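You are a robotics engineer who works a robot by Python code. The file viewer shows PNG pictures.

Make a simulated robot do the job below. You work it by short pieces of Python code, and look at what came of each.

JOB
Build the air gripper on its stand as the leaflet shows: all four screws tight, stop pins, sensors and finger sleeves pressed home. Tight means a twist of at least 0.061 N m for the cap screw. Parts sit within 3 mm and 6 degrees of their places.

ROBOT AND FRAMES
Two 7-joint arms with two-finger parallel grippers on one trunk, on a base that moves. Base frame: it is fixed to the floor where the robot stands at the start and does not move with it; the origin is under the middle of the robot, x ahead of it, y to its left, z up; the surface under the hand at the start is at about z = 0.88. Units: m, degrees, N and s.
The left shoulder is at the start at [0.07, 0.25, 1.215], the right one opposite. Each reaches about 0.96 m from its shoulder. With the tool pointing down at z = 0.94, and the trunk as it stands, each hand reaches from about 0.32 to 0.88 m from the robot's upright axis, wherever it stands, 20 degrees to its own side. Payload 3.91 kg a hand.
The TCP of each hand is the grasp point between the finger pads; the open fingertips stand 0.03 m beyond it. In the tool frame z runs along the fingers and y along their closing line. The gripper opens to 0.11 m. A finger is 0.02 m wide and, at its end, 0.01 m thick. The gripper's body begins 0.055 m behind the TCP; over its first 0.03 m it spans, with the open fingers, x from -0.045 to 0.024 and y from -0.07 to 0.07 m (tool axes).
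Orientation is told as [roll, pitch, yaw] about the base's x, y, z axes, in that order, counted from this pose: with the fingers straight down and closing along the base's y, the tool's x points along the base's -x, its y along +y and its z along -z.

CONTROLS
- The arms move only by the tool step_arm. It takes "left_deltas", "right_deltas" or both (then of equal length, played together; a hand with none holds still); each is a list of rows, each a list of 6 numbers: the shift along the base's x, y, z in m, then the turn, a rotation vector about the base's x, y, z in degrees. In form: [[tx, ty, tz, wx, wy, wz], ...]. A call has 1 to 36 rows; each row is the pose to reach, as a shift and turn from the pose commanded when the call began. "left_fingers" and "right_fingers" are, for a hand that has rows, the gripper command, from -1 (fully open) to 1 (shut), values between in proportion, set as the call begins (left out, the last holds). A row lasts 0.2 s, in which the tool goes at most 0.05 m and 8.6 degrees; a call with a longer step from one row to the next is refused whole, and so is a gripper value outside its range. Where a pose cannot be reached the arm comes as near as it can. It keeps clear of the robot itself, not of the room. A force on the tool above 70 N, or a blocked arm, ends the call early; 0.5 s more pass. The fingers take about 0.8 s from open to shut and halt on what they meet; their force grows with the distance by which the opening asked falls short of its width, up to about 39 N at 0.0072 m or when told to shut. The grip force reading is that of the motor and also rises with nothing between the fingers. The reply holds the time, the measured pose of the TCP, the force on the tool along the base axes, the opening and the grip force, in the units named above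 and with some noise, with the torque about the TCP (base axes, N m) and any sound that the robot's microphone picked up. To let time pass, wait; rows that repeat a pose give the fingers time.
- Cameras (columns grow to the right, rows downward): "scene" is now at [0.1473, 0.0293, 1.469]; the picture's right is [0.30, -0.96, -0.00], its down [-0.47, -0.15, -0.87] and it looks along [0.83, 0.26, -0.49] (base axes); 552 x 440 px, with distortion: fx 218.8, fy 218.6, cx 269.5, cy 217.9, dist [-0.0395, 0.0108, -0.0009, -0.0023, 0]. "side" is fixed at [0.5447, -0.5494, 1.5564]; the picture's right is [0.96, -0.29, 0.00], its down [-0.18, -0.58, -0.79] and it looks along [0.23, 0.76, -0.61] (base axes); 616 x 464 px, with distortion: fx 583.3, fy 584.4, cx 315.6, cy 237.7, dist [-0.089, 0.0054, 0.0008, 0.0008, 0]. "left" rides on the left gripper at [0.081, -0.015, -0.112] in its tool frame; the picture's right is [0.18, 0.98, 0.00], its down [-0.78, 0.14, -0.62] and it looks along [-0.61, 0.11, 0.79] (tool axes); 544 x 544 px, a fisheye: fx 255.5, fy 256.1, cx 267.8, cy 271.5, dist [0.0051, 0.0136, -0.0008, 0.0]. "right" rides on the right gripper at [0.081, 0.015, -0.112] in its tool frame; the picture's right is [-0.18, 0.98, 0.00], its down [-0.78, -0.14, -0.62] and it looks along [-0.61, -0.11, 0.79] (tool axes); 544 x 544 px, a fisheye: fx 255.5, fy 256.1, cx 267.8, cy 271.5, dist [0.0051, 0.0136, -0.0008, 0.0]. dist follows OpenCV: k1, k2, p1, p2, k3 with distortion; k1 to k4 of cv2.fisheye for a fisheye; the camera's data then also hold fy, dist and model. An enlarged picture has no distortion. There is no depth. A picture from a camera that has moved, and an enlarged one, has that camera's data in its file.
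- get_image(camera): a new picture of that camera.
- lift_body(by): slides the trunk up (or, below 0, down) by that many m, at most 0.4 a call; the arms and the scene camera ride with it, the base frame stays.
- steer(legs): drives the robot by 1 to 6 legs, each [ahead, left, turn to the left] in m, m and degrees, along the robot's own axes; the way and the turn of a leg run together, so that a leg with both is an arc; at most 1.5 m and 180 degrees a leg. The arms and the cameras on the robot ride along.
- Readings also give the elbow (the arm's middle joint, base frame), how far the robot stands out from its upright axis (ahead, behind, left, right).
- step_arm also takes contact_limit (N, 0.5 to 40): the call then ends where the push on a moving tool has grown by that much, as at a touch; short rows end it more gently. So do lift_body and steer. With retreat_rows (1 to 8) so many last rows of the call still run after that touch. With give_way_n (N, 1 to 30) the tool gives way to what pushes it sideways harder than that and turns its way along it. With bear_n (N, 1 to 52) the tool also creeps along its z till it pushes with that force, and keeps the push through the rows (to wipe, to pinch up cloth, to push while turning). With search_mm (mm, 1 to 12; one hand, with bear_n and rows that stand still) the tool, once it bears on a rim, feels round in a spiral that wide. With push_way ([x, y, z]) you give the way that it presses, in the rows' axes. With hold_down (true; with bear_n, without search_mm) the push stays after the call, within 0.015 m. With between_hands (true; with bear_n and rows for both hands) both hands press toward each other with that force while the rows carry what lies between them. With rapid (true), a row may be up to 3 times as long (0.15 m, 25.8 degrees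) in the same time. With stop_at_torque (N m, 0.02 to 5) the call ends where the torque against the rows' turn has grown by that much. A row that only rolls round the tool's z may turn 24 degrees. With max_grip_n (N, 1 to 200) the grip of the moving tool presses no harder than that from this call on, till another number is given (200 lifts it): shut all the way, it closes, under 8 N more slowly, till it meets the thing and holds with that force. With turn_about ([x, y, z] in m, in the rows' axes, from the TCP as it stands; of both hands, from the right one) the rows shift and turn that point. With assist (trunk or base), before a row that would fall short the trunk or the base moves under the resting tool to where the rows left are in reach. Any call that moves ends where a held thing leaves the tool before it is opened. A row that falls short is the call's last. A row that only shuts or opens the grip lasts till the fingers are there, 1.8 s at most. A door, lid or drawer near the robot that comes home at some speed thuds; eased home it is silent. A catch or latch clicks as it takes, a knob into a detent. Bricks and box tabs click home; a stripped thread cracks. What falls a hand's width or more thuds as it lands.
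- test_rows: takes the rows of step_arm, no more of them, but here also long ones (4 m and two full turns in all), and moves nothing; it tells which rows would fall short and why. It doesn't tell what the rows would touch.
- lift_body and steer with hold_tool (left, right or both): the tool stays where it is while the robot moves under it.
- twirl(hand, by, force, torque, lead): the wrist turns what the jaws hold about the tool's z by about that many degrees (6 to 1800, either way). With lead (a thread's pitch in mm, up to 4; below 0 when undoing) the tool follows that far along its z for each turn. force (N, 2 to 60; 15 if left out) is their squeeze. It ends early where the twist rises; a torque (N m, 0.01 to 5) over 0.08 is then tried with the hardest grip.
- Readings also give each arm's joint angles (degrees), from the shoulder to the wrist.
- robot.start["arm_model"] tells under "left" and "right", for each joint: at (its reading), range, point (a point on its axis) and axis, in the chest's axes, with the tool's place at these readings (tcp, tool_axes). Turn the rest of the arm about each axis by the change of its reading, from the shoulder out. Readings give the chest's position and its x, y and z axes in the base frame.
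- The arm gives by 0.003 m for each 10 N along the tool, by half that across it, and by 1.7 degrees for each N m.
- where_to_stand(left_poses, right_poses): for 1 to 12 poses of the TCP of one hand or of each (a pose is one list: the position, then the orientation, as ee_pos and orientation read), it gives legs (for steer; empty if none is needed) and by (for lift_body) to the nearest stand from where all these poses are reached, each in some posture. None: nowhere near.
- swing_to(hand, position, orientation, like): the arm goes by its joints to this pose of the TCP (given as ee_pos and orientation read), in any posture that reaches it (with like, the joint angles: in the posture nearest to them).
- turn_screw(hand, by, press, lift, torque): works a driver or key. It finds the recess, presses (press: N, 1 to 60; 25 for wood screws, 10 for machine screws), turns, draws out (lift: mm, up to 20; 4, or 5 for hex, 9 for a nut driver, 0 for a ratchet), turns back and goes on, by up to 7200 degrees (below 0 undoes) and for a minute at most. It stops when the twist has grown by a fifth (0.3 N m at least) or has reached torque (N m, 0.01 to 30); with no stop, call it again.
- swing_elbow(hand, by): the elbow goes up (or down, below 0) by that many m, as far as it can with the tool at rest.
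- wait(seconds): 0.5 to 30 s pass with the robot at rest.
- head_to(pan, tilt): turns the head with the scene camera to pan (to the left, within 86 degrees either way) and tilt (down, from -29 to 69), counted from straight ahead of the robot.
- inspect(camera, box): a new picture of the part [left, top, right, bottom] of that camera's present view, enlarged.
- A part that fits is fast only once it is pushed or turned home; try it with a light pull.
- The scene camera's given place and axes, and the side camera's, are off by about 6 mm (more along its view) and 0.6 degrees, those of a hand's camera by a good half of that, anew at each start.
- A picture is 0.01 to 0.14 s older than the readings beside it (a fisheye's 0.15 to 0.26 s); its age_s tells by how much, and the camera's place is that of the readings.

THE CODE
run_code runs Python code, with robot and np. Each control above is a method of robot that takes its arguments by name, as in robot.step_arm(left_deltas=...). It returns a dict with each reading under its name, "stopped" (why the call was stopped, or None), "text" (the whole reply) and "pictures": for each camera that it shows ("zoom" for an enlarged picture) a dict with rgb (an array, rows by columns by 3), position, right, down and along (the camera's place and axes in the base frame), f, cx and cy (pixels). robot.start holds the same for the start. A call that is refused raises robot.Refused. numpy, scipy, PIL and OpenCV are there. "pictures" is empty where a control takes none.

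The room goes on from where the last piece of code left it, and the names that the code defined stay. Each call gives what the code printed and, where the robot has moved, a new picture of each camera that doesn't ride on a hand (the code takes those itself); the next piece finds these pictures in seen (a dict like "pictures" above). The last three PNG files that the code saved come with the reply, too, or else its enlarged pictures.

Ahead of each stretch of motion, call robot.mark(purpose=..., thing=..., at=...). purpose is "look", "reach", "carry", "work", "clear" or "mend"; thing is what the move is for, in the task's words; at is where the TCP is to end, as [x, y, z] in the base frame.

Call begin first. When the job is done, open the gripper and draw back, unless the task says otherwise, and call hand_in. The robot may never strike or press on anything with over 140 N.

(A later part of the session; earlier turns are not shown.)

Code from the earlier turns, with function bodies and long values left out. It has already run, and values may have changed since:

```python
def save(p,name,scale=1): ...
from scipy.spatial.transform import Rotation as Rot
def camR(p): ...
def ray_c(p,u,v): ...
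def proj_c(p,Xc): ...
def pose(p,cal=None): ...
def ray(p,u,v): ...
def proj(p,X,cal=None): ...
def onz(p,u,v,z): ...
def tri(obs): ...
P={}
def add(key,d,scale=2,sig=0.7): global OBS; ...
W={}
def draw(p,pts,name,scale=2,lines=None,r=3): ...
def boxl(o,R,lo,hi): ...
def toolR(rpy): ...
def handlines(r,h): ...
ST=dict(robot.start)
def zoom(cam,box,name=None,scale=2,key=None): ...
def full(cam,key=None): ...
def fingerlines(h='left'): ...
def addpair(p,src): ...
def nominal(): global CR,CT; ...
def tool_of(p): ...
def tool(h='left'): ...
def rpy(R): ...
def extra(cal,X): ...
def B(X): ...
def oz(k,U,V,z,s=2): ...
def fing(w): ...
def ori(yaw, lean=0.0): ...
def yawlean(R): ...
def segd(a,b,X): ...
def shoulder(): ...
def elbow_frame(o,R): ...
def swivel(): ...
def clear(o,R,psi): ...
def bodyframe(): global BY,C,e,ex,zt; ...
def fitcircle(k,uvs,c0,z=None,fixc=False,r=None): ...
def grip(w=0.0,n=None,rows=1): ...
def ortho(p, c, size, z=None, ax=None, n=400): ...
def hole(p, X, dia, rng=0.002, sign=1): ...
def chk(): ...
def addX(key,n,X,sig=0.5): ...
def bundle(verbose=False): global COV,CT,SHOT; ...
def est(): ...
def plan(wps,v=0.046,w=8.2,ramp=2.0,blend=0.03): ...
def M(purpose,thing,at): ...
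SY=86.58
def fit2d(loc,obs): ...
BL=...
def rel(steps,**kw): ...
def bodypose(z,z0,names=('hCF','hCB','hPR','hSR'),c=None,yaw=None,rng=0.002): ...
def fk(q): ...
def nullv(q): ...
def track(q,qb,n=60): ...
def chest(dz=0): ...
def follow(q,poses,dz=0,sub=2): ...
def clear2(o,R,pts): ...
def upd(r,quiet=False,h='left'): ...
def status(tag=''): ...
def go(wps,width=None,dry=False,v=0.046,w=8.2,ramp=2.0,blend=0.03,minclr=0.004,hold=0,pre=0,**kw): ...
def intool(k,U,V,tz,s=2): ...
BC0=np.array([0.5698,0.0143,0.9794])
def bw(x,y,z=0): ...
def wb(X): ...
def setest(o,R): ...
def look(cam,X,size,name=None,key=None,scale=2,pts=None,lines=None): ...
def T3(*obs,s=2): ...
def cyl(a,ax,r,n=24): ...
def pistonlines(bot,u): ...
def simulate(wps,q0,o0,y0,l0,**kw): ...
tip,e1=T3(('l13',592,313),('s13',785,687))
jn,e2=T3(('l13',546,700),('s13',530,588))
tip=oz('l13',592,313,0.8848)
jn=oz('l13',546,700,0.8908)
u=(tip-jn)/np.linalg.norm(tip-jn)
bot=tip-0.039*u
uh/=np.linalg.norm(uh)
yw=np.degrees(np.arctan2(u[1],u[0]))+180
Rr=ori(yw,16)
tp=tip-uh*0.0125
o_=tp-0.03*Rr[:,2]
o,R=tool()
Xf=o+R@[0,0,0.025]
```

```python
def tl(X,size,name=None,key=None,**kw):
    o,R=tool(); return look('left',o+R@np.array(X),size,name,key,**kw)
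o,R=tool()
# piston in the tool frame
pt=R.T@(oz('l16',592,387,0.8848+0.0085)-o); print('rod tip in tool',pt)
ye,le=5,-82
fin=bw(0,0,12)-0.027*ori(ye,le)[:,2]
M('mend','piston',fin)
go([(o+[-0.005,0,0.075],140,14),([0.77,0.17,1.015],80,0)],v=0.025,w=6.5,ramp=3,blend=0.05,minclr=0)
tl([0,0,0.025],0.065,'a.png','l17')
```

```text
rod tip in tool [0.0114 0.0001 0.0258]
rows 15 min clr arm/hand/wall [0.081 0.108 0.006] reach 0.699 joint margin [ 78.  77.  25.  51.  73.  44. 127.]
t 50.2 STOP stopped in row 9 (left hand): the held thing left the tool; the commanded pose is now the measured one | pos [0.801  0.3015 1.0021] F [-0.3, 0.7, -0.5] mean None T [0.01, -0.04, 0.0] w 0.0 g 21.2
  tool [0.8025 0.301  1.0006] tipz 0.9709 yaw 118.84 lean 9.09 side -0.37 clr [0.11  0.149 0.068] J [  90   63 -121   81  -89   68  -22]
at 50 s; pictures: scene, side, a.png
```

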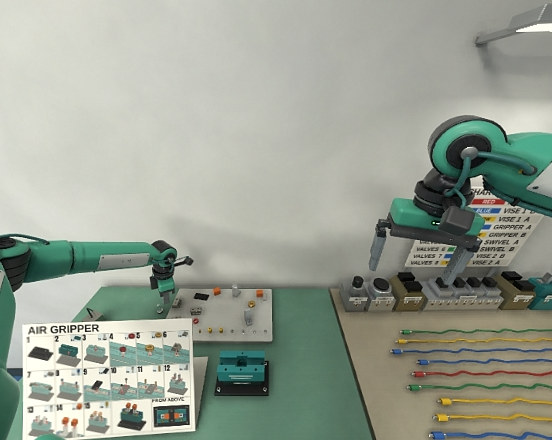

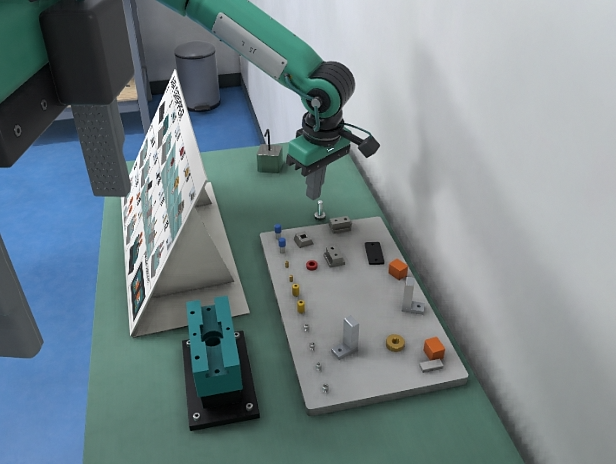

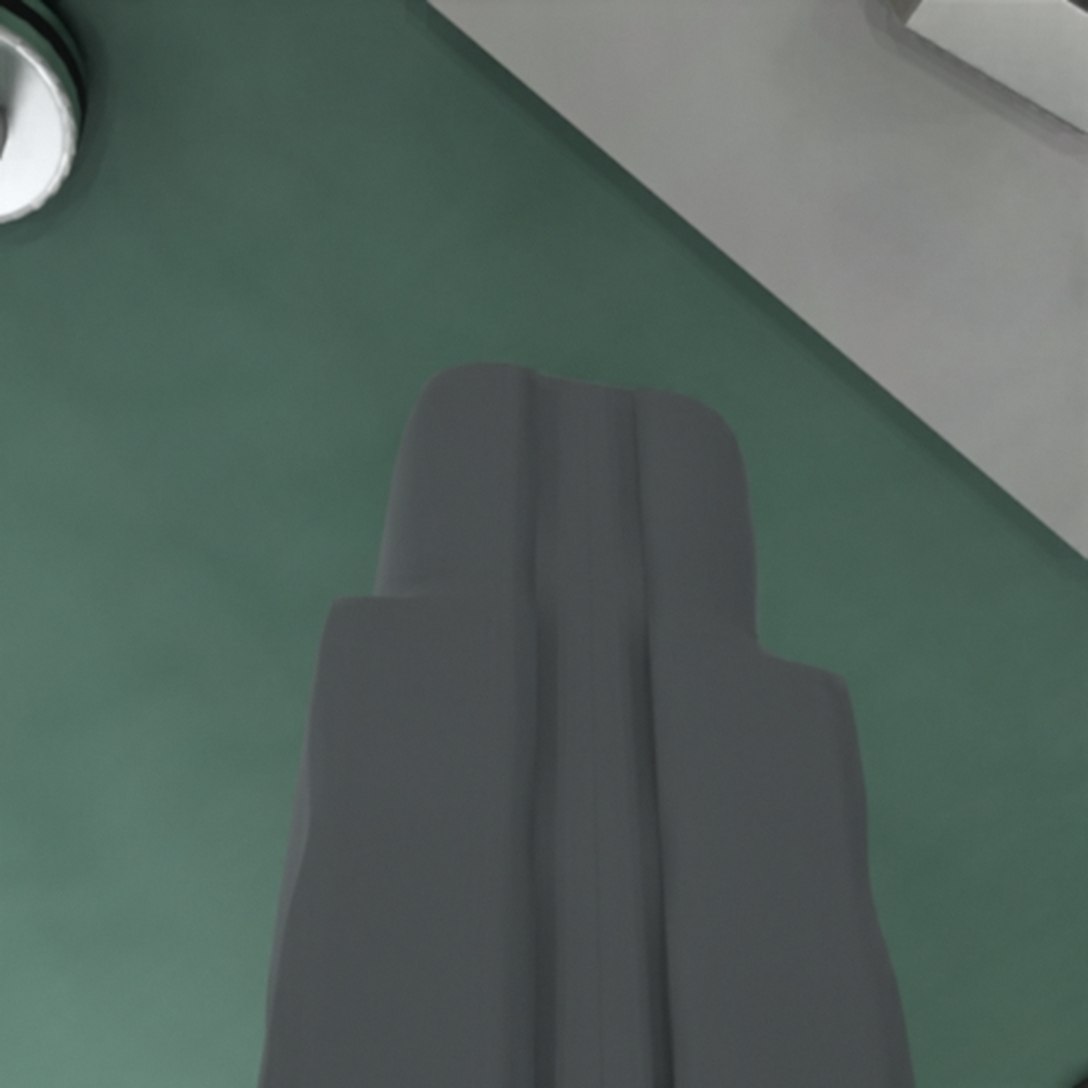

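```python
Xg=onz(P['side0'],320,202,0.919); print(Xg)
upd(robot.wait(seconds=0.5))
look('left',Xg-[0,0,0.02],0.07,'a.png','l18')
look('side',Xg-[0,0,0.02],0.2,'b.png','s18',pts={n:W[n] for n in ('jBs','jBb','jAs','jAb','wedge','red','st1','st2')})
```

```text
[0.8297 0.3564 0.919 ]
t 50.7  | pos [0.801  0.301  1.0026] F [0.5, 0.3, 0.3] mean [-0.09, -0.04, 0.01] T [-0.04, 0.03, -0.02] w 0.0 g 20.9
at 51 s; pictures: scene, side, a.png, b.png
```

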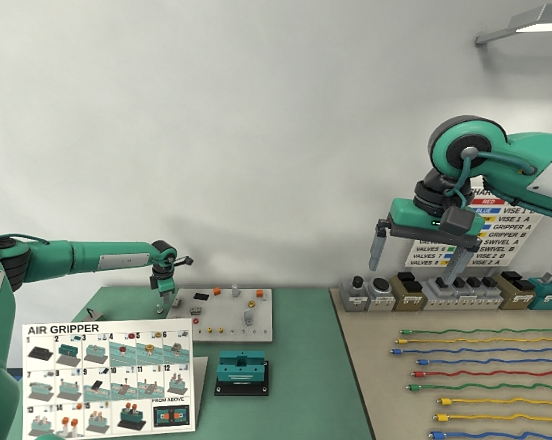

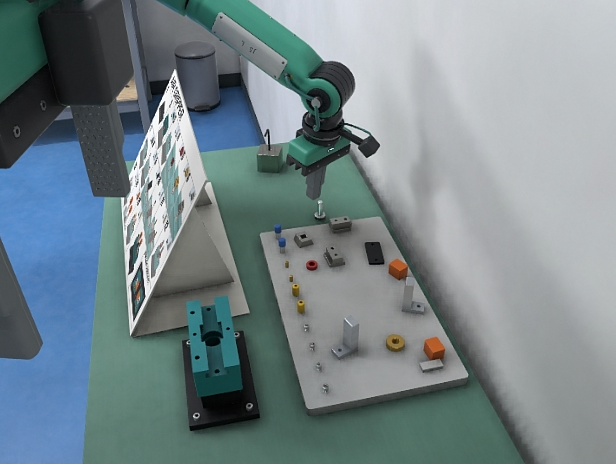

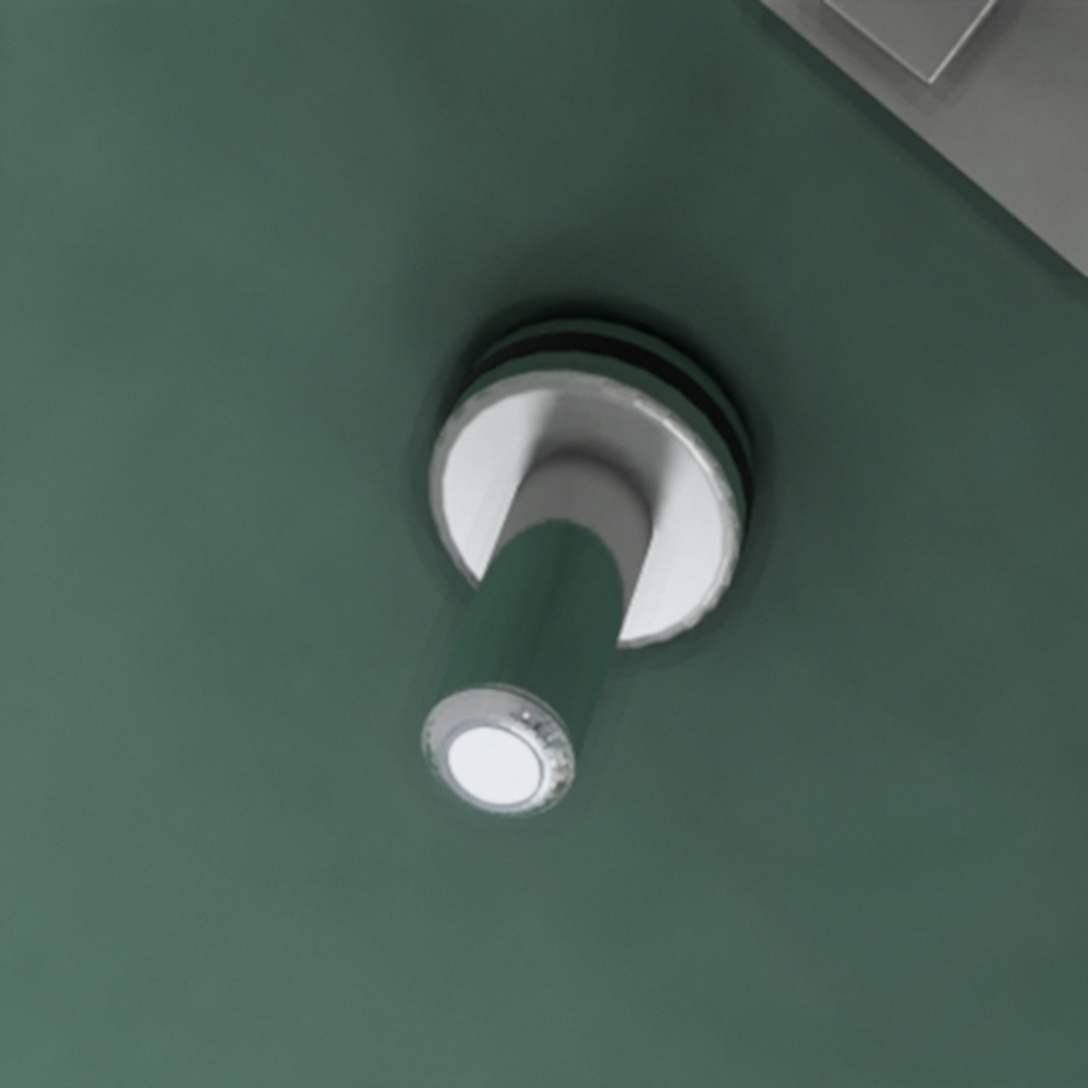

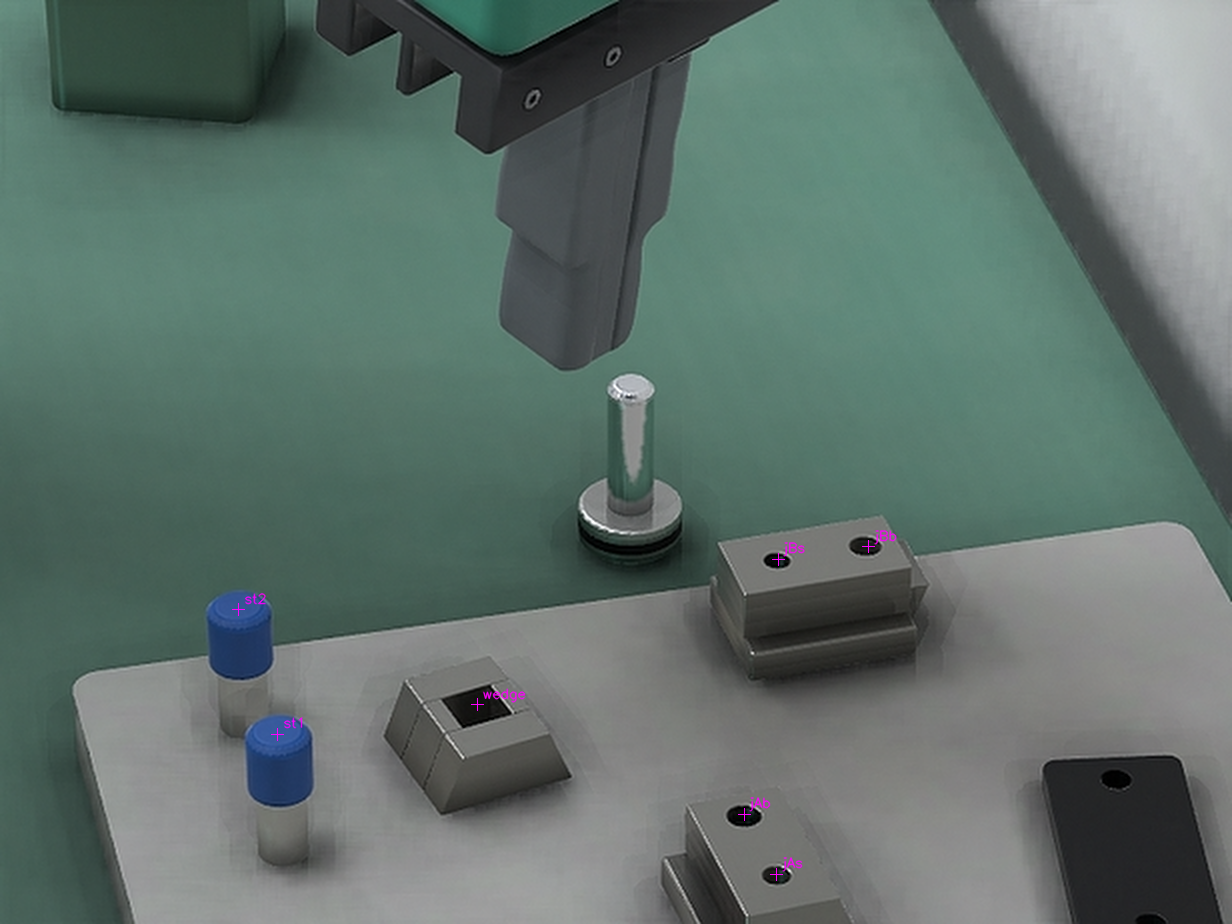

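```python
Xp,e1=T3(('l18',494,765),('s18',630,385)); print(Xp,e1); Xp=oz('l18',494,765,0.9188); print(Xp)
M('mend','piston',[Xp[0],Xp[1],0.9298])
go([([Xp[0],Xp[1],0.975],125),([Xp[0],Xp[1],0.9298],125)],width=0.026,v=0.025,blend=0.02,max_grip_n=200)
grip(0.0,n=25,rows=3)
tl([0,0,0.025],0.065,'a.png','l19')
o,R=tool()
go([(o+[0,0,0.06],125)],v=0.012,ramp=2,hold=2)
tl([0,0,0.025],0.065,'b.png','l20')
```

```text
[0.8308 0.3597 0.9178] [np.float64(0.03), np.float64(0.03)]
[0.831  0.3589 0.9188]
t 52.5  | pos [0.8309 0.3601 0.9309] F [-0.1, -0.1, -0.4] mean None T [0.0, 0.02, -0.04] w 0.0258 g 0.0
  tool [0.8314 0.3583 0.9306] tipz 0.9006 yaw 124.95 lean 0.11 side -0.08 clr [0.072 0.176 0.045] J [  80   62 -119   67  -78   53  -33]
t 53.8  | pos [0.831  0.3597 0.9304] F [0.4, -0.4, -0.4] mean [-0.05, 0.12, 0.23] T [-0.01, 0.02, -0.04] w 0.0085 g 27.1
  tool [0.8306 0.358  0.9294] tipz 0.8994 yaw 124.81 lean 0.18 side 0.29 clr [0.071 0.176 0.045] J [  80   62 -119   66  -78   53  -34]
t 55.9  | pos [0.8308 0.3609 0.9904] F [-0.7, 0.0, -0.9] mean [0.0, 0.32, -0.37] T [0.01, -0.02, -0.02] w 0.0085 g 27.2
  tool [0.8306 0.3591 0.9894] tipz 0.9594 yaw 124.80 lean -0.13 side -0.00 clr [0.1   0.174 0.046] J [  86   67 -118   73  -82   60  -31]
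   miss mm [ 0.02  1.06 -0.  ]
at 56 s; pictures: scene, side, a.png, b.png
```

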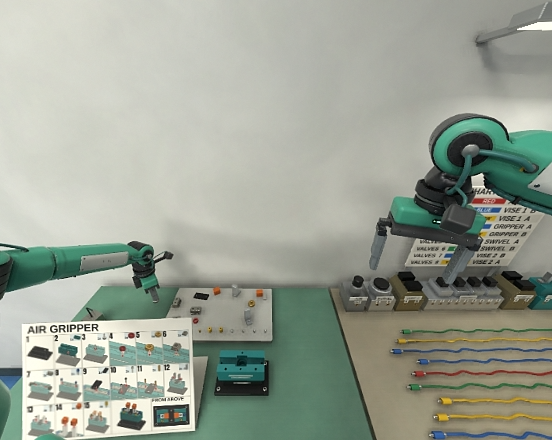

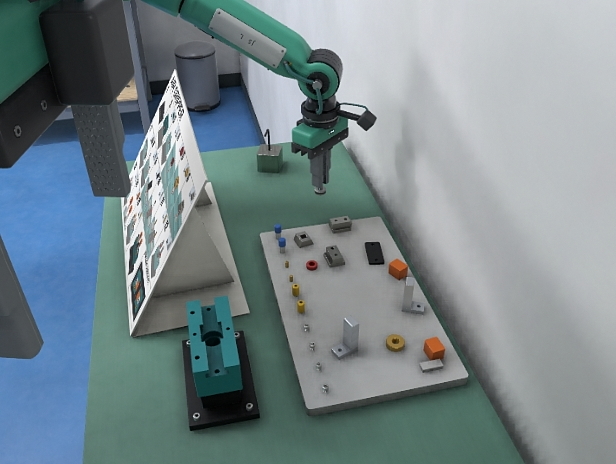

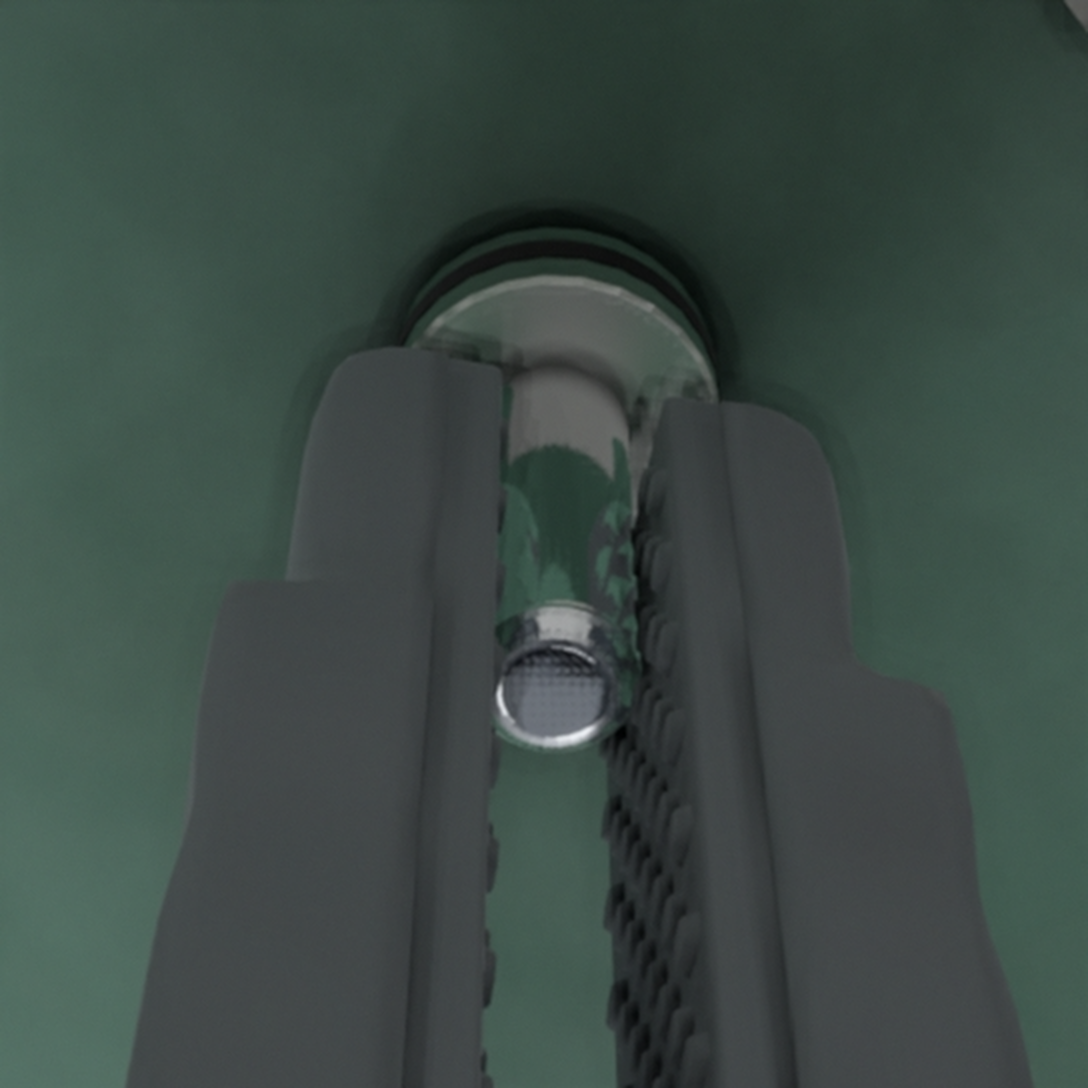

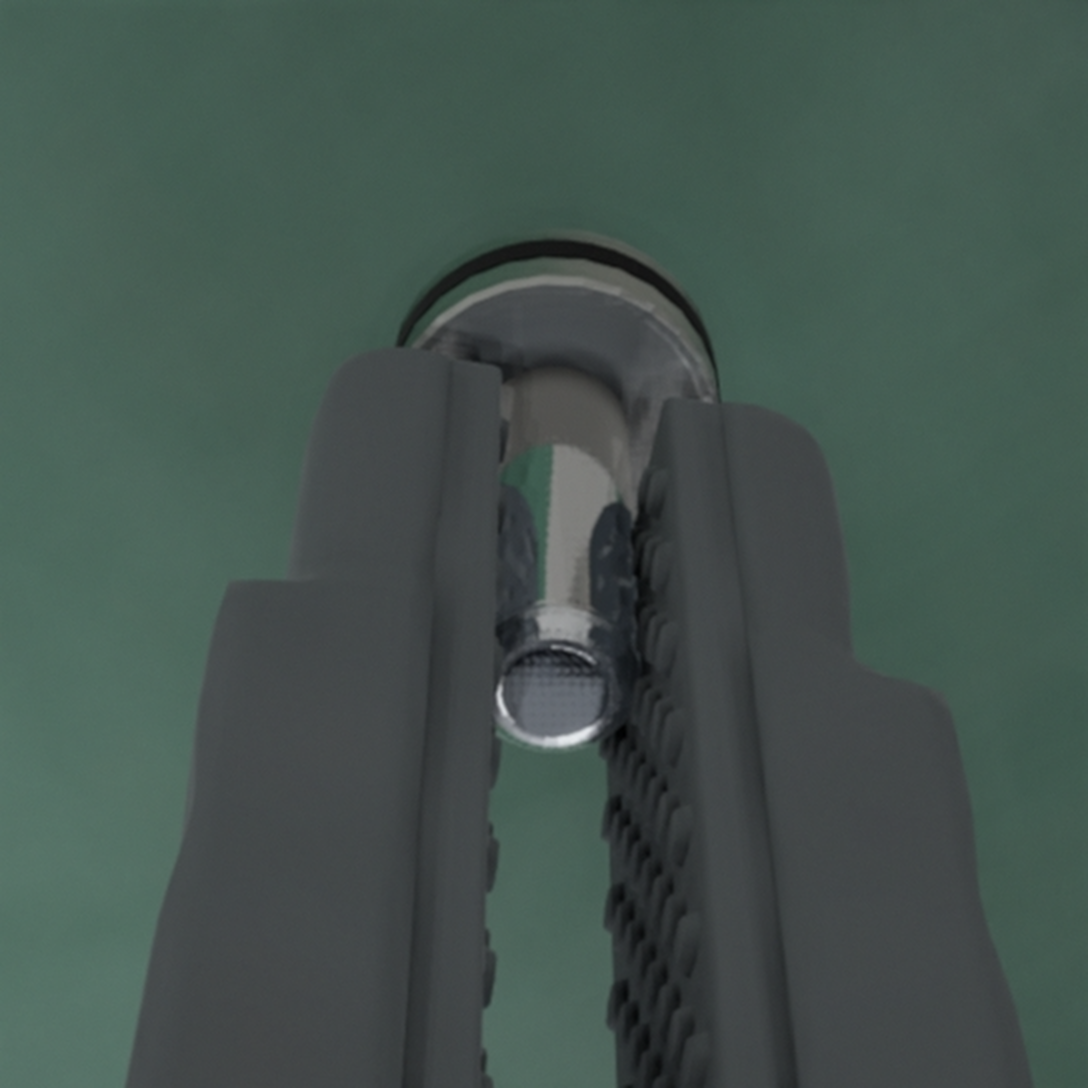

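```python
o,R=tool()
pt=intool('l20',553,697,0.0108); print(pt)
x,er=fitcircle('l20',[(412,347),(470,297),(560,276),(640,297),(700,352),(719,395)],o,z=o[2]-0.0426); print(x,er,R.T@(np.r_[x[:2],o[2]-0.0426]-o))
PT=np.array([pt[0],0.0001,0.050]); YB=SY+90
tg=bw(0,0,-8)-ori(YB)@PT
M('carry','piston',bw(0,0,-33)-ori(YB)@PT)
go([([0.72,0.12,1.045],155),([tg[0],tg[1],1.055],YB),([tg[0],tg[1],1.04],YB)],v=0.025,w=6,ramp=3,hold=4,blend=[0.08,0.01])
tl([0,0,0.025],0.065,'a.png','l21')
z=look('left',bw(5,0,0),0.14,'b.png','l21b',pts={n:bw(*(BL[n]*1e3)) for n in BL})
```

```text
[-0.0005 -0.      0.0108]
[0.8302 0.3595 0.0112 0.9894] 0.02 [-0.0007  0.0001  0.0426]
t 62.0  | pos [0.5688 0.0149 1.0413] F [0.6, 0.0, -0.5] mean [-0.07, 0.06, -0.5] T [-0.02, 0.01, -0.01] w 0.0085 g 27.1
  tool [0.5703 0.0144 1.041 ] tipz 1.0110 yaw 176.40 lean 0.17 side -0.25 clr [0.08  0.056 0.27 ] J [  90   46 -117  123 -106   68   96]
   miss mm [0.03 0.   1.  ]
at 62 s; pictures: scene, side, a.png, b.png
```

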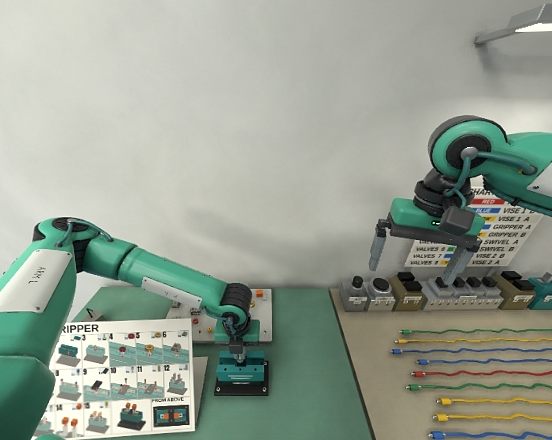

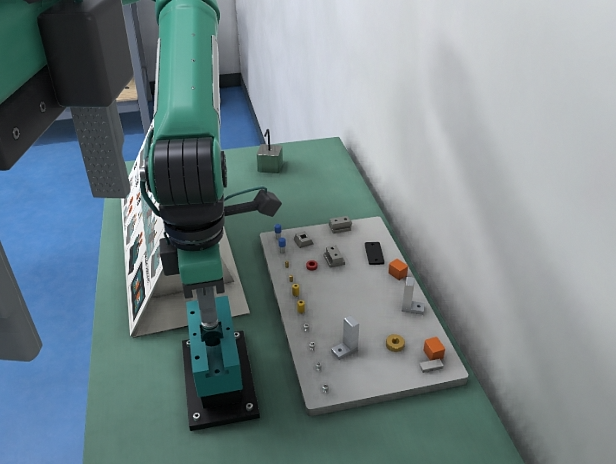

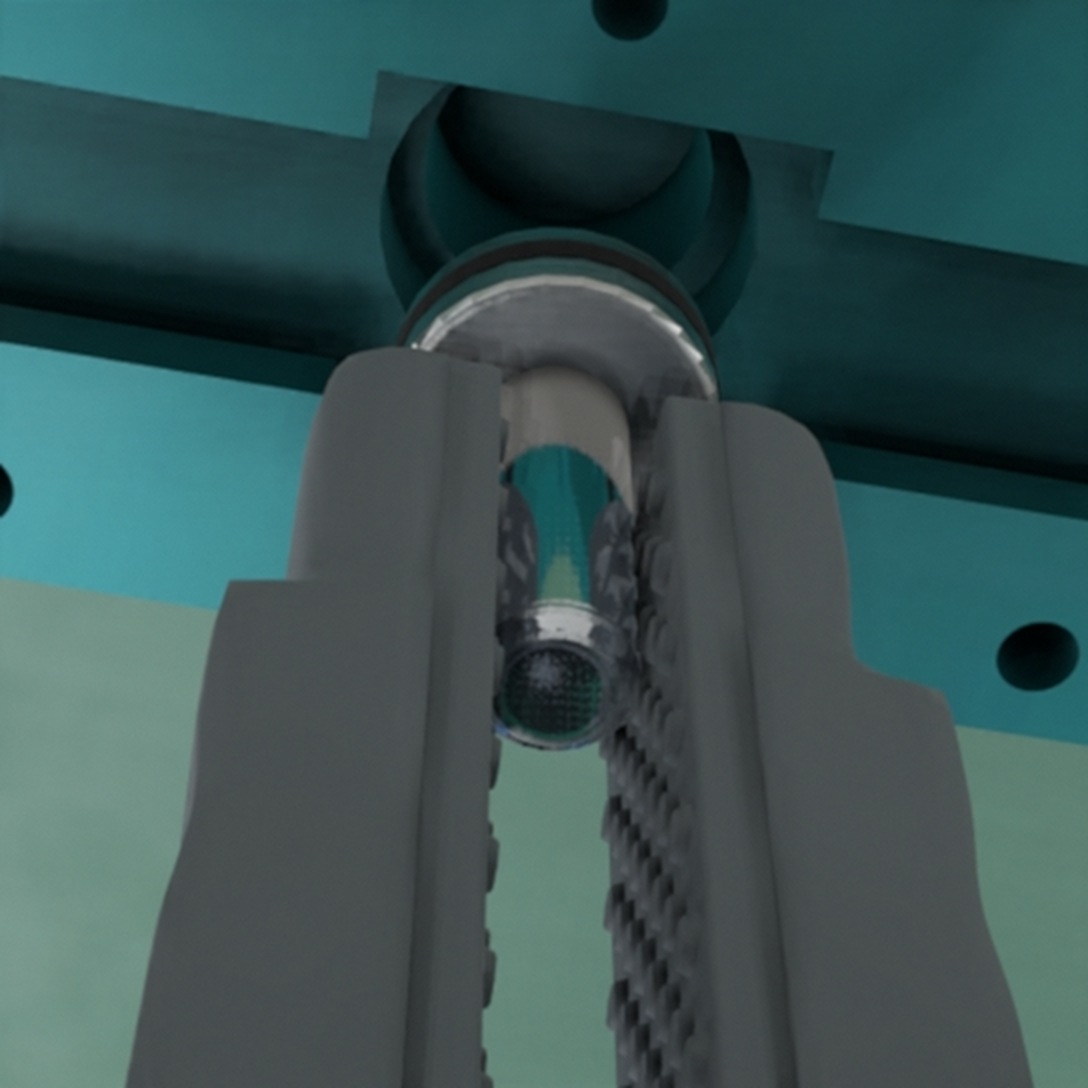

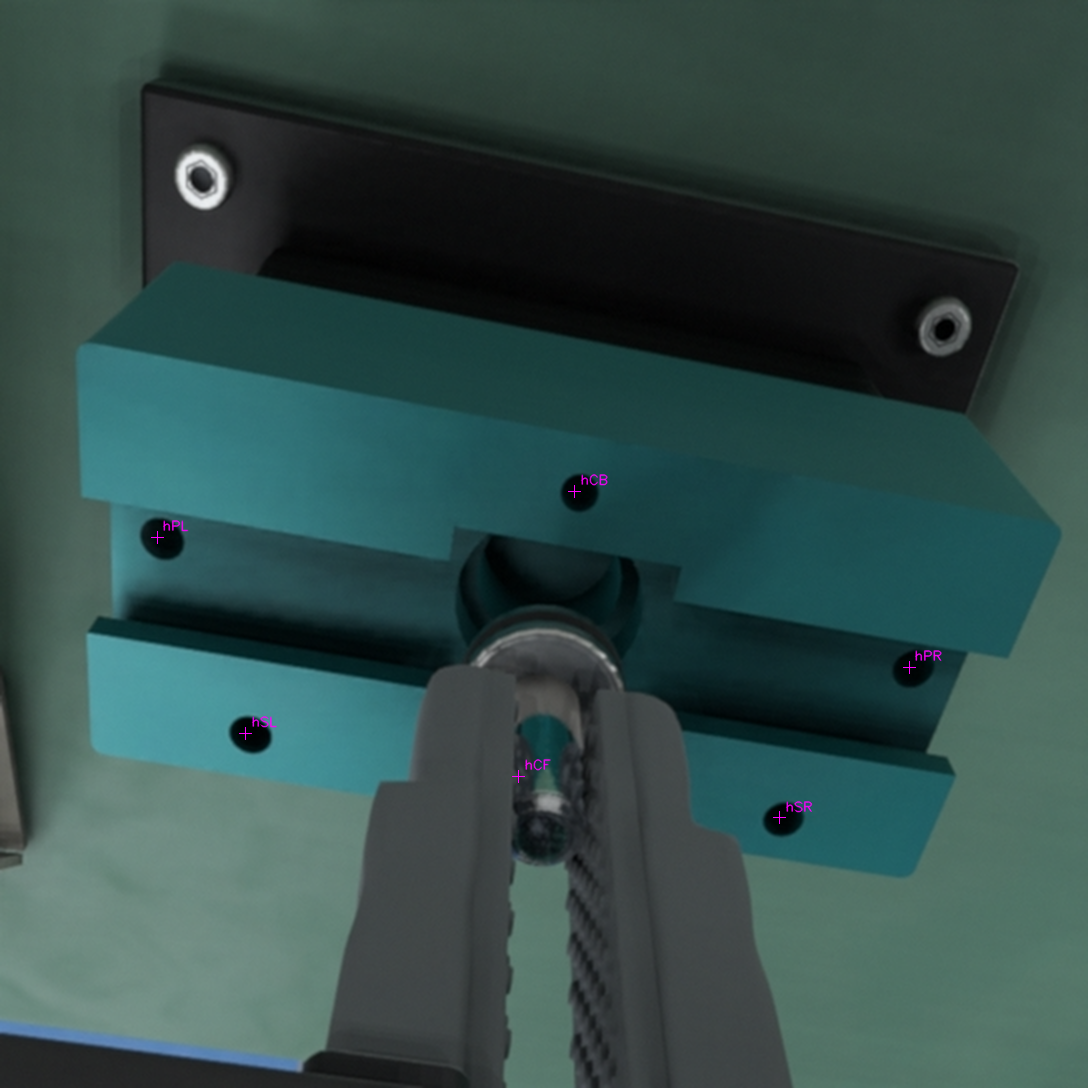

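```python
def loc(z,names,quiet=False):
    c,y,er=bodypose(z,BC0[2],names,c=BC0,yaw=SY)
    o,R=tool_of(z); Rz=Rot.from_euler('z',SY-y,degrees=True).as_matrix()
    o2=BC0+Rz@(o-c); R2=Rz@R; setest(o2,R2)
    if not quiet: print('loc: body seen off',((c-BC0)*1e3).round(2),'yaw %.2f'%(y-SY),'res',er,'| tips in body',wb(o2+0.03*R2[:,2]).round(2))
    return o2,R2,(c,Rz)
o,R,_=loc(P['l21b'],('hCB','hSL','hSR','hPL','hPR'))
PT=np.array([-0.0006,0.0001,0.050]); print(wb(o+R@PT))
tg=bw(0,0,-15)-ori(YB)@PT
go([(tg+[0,0,0.012],YB),(tg,YB)],v=0.008,blend=0.005)
r=rel([[0,0,-0.0025*i] for i in range(1,7)]+[[0,0,-0.017]],contact_limit=4)
```

```text
loc: body seen off [-0.18 -0.71  0.08] yaw -0.04 res 0.04 | tips in body [ 0.56  0.95 31.52]
[-0.1005  0.942  11.5188]
t 63.8  | pos [0.5693 0.0154 1.0153] F [0.0, 0.1, 0.0] mean None T [-0.03, 0.02, -0.03] w 0.0085 g 27.0
  tool [0.5718 0.0127 1.0139] tipz 0.9839 yaw 176.97 lean -0.14 side -0.01 clr [0.058 0.057 0.27 ] J [  86   45 -118  120 -109   66   97]
t 65.6  | pos [0.5689 0.0142 0.9968] F [-0.7, -1.7, -0.6] mean None T [-0.02, 0.03, 0.0] w 0.0085 g 26.9
  tool [0.571  0.0129 0.9962] tipz 0.9662 yaw 176.96 lean -0.08 side 0.12 clr [0.044 0.056 0.27 ] J [  84   45 -118  119 -111   65   97]
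at 66 s; pictures: scene, side
```

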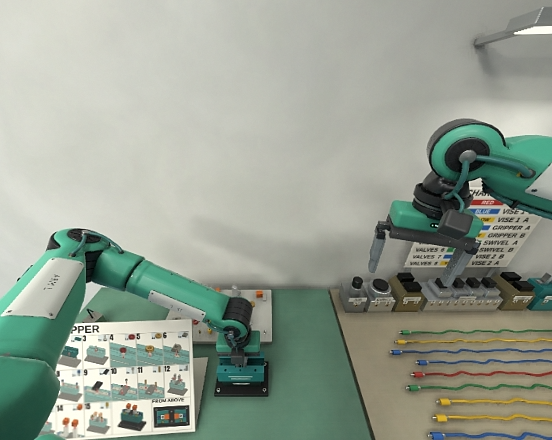

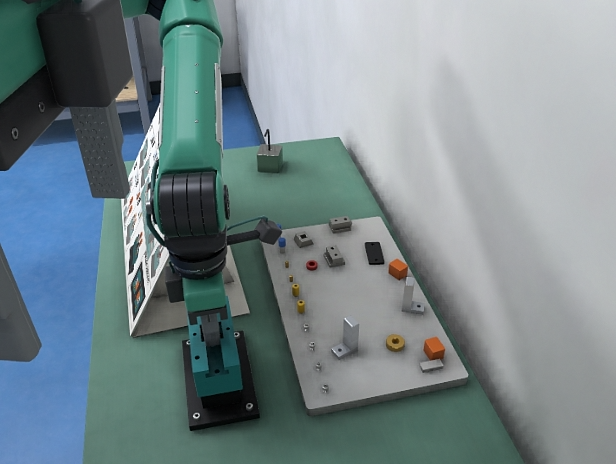

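```python
M('clear','piston',tool()[0])
r=rel([[0,0,0]]*3,left_fingers=fing(0.0118),max_grip_n=200)
z=look('left',bw(5,0,0),0.13,'b.png','l22b')
loc(z,('hCB','hSL','hSR','hPL','hPR'))
tl([0,0,0.02],0.05,'a.png','l22',pts={'seated':bw(0,0,-3.5)})
```

```text
t 66.3  | pos [0.5703 0.015  0.9981] F [0.7, -0.5, -0.1] mean [-0.33, -0.31, 0.1] T [0.03, 0.0, -0.01] w 0.0114 g 0.3
  tool [0.5704 0.0148 0.9975] tipz 0.9675 yaw 177.05 lean 0.05 side 0.19 clr [0.045 0.054 0.271] J [  84   45 -118  119 -111   65   97]
loc: body seen off [-0.36 -0.95  0.33] yaw 0.08 res 0.18 | tips in body [  0.87   1.38 -12.19]
at 66 s; pictures: scene, side, b.png, a.png
```

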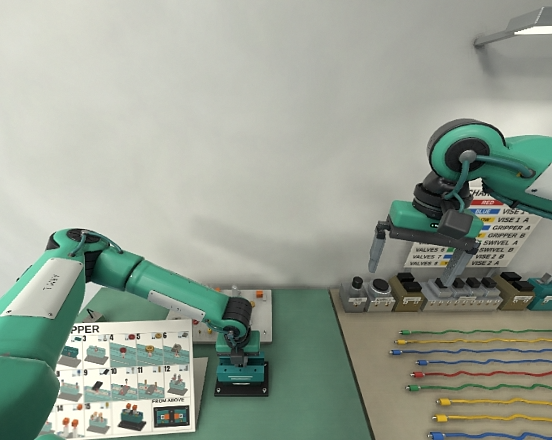

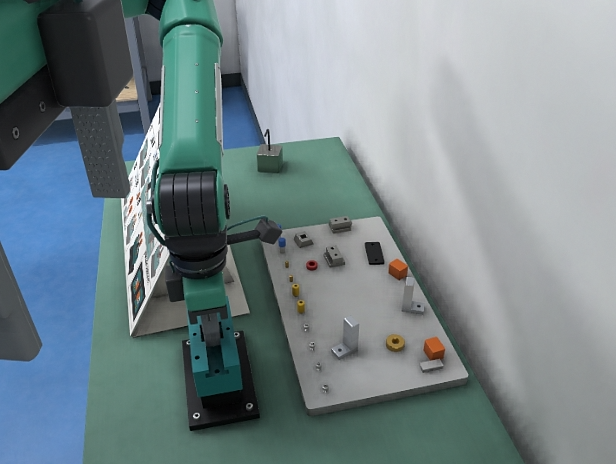

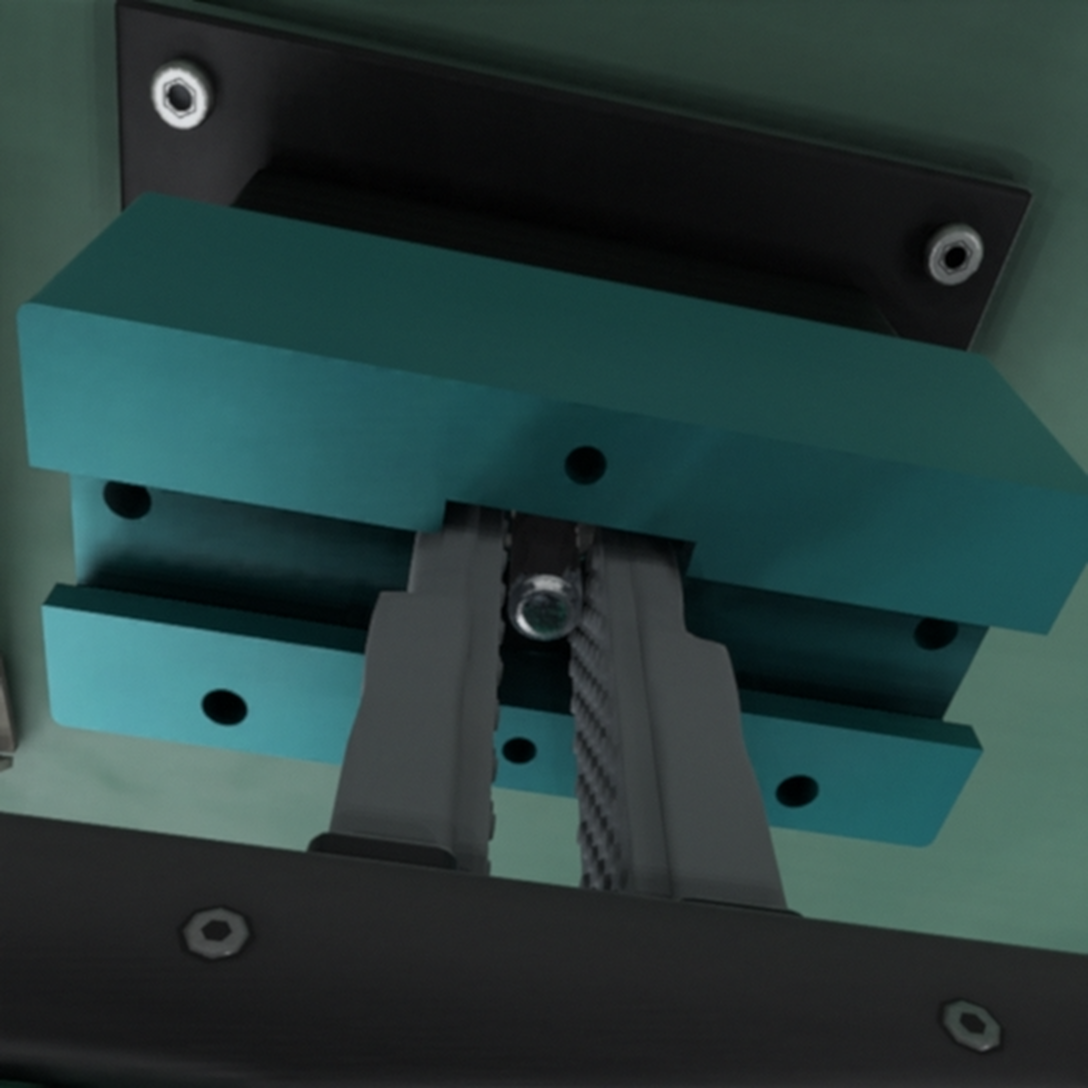

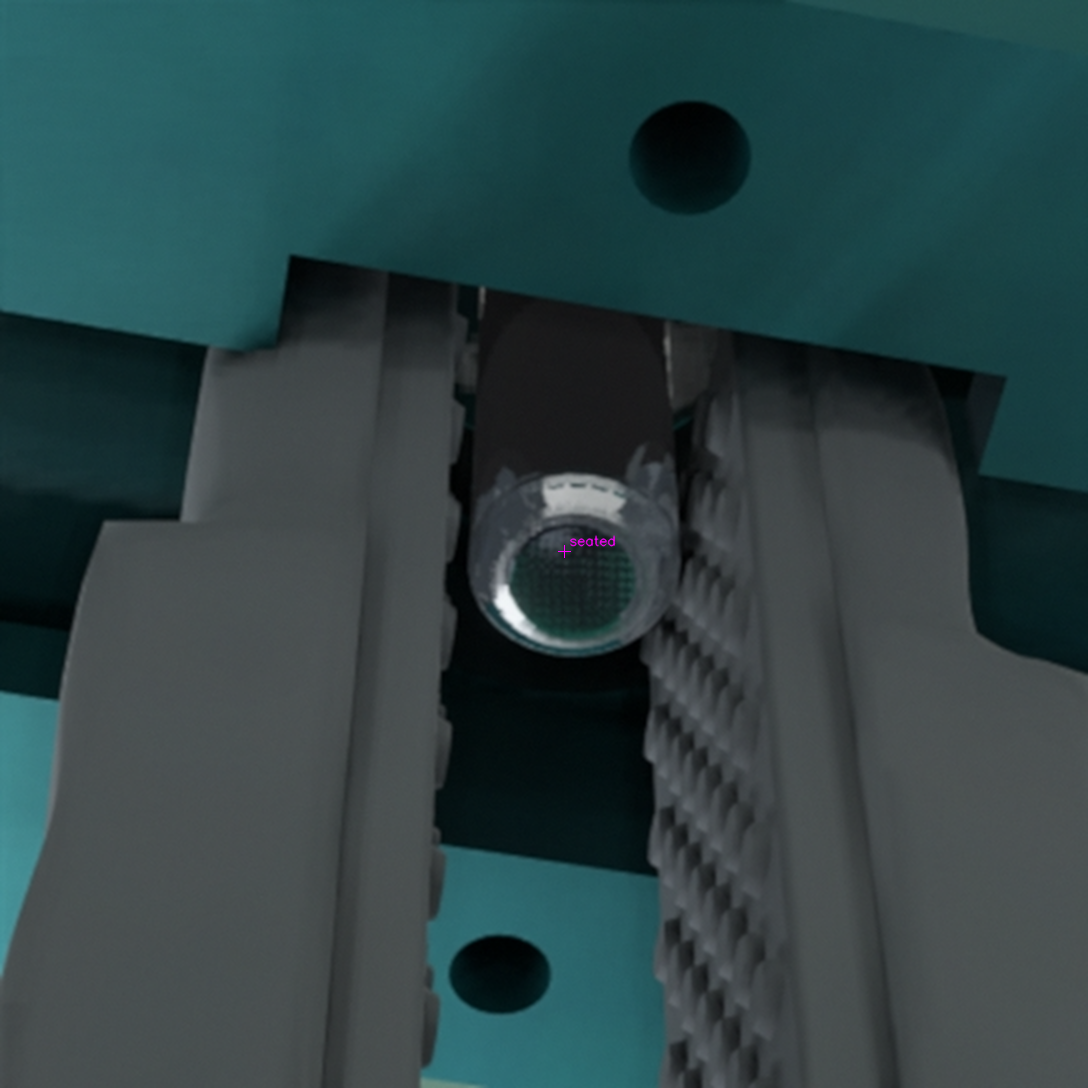

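```python
for i in range(2):
    upd(robot.wait(seconds=0.6)); status(); print(ST['chest position'],ST['right_ee_pos'])
    z=look('left',bw(5,0,0),0.13,None,'l22b'); o,R,(c,Rz)=loc(z,('hCB','hSL','hSR','hCF'))
z=tl([0,0,0.02],0.05,'a.png','l22',scale=1)
z2=look('side',bw(0,0,0),0.06,'b.png','s22',scale=1)
for h in (-1,-2,-3,-4): print(h,wb(BC0+Rz@(oz('l22',573,580,c[2]+h*1e-3)-c)).round(2))
```

```text
t 66.9  | pos [0.5703 0.0149 0.9981] F [0.3, -0.1, -0.1] mean [0.21, -0.35, -0.2] T [-0.02, 0.0, 0.02] w 0.0114 g 0.2
  tool [0.5704 0.0147 0.9975] tipz 0.9675 yaw 177.04 lean 0.04 side 0.18 clr [0.045 0.054 0.271] J [  84   45 -118  119 -111   65   97]
[0.0897, -0.0164, 1.3928] [0.4941, -0.3052, 1.408]
loc: body seen off [-0.27 -0.94  0.31] yaw 0.08 res 0.04 | tips in body [  0.79   1.29 -12.17]
t 67.5  | pos [0.5703 0.0149 0.9981] F [0.2, 0.0, 0.1] mean [-0.46, -0.41, -0.21] T [-0.02, 0.02, 0.0] w 0.0114 g 0.1
  tool [0.5704 0.0147 0.9976] tipz 0.9676 yaw 177.03 lean 0.04 side 0.19 clr [0.045 0.054 0.271] J [  84   45 -118  119 -111   65   97]
[0.0897, -0.0164, 1.3928] [0.4941, -0.3052, 1.408]
loc: body seen off [-0.24 -0.88  0.39] yaw 0.07 res 0.05 | tips in body [  0.77   1.23 -12.15]
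-1 [ 0.42  0.43 -1.  ]
-2 [-0.19  0.31 -2.  ]
-3 [-0.8   0.18 -3.  ]
-4 [-1.41  0.05 -4.  ]
at 68 s; pictures: scene, side, a.png, b.png
```

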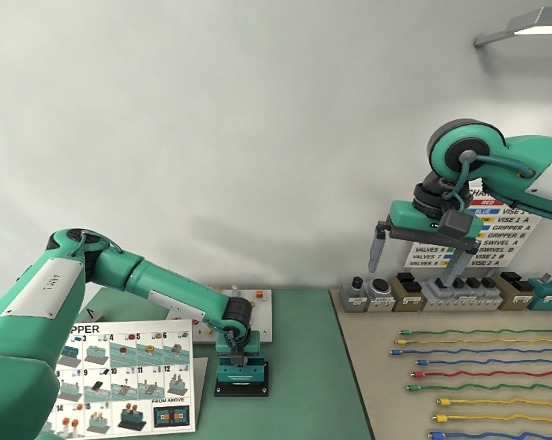

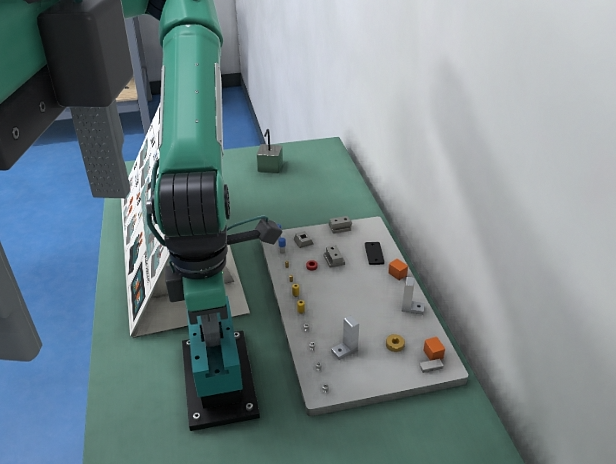

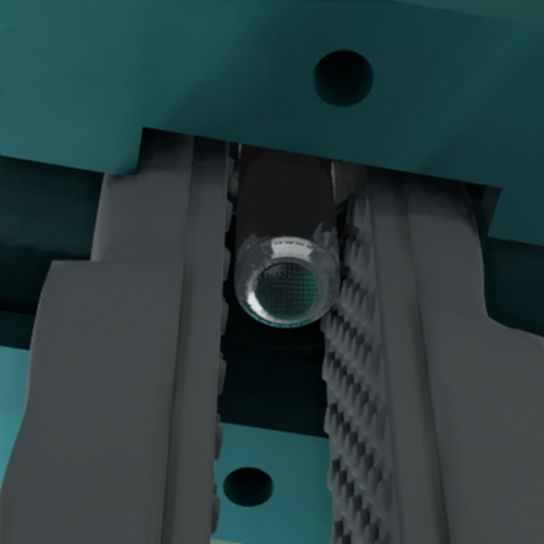

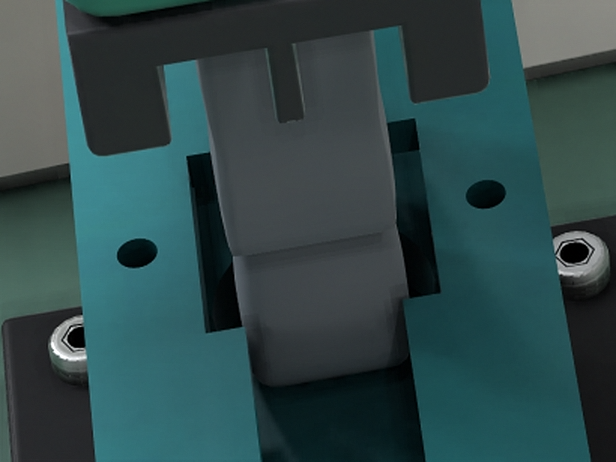

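```python
o,R=est()
M('clear','piston',[o[0],o[1],1.035])
go([([o[0],o[1]-0.0007,1.012],YB),([o[0],o[1]-0.0007,1.035],YB)],v=0.02)
Xr=W['red'].copy(); print(Xr)
M('reach','red ring',[Xr[0],Xr[1],0.928])
go([([0.68,0.06,1.04],YB),([Xr[0],Xr[1],0.99],YB),([Xr[0],Xr[1],0.946],YB)],width=0.032,hold=4,blend=[0.06,0.03])
look('left',Xr,0.05,'a.png','l23',pts={'r':Xr})
look('side',bw(0,0,0),0.06,'b.png','s23',scale=1.5,pts={'rod':bw(0,0,-2)})
```

```text
t 68.8  | pos [0.5699 0.0134 1.0347] F [-0.2, 1.1, 0.8] mean None T [-0.01, -0.01, -0.02] w 0.0114 g 0.0
  tool [0.5707 0.0127 1.0347] tipz 1.0047 yaw 176.46 lean 0.06 side -0.29 clr [0.075 0.058 0.27 ] J [  89   46 -117  122 -106   68   96]
[0.7665 0.2005 0.9027]
t 71.9  | pos [0.7661 0.1998 0.947 ] F [0.4, 0.7, 0.2] mean [-0.01, 0.01, -0.03] T [-0.01, 0.0, -0.01] w 0.0318 g 0.1
  tool [0.7674 0.1997 0.9453] tipz 0.9153 yaw 176.36 lean -0.25 side -0.19 clr [0.065 0.124 0.085] J [  82   58 -118   88  -94   55   49]
   miss mm [ 0.86 -0.79 -0.67]
at 72 s; pictures: scene, side, a.png, b.png
```

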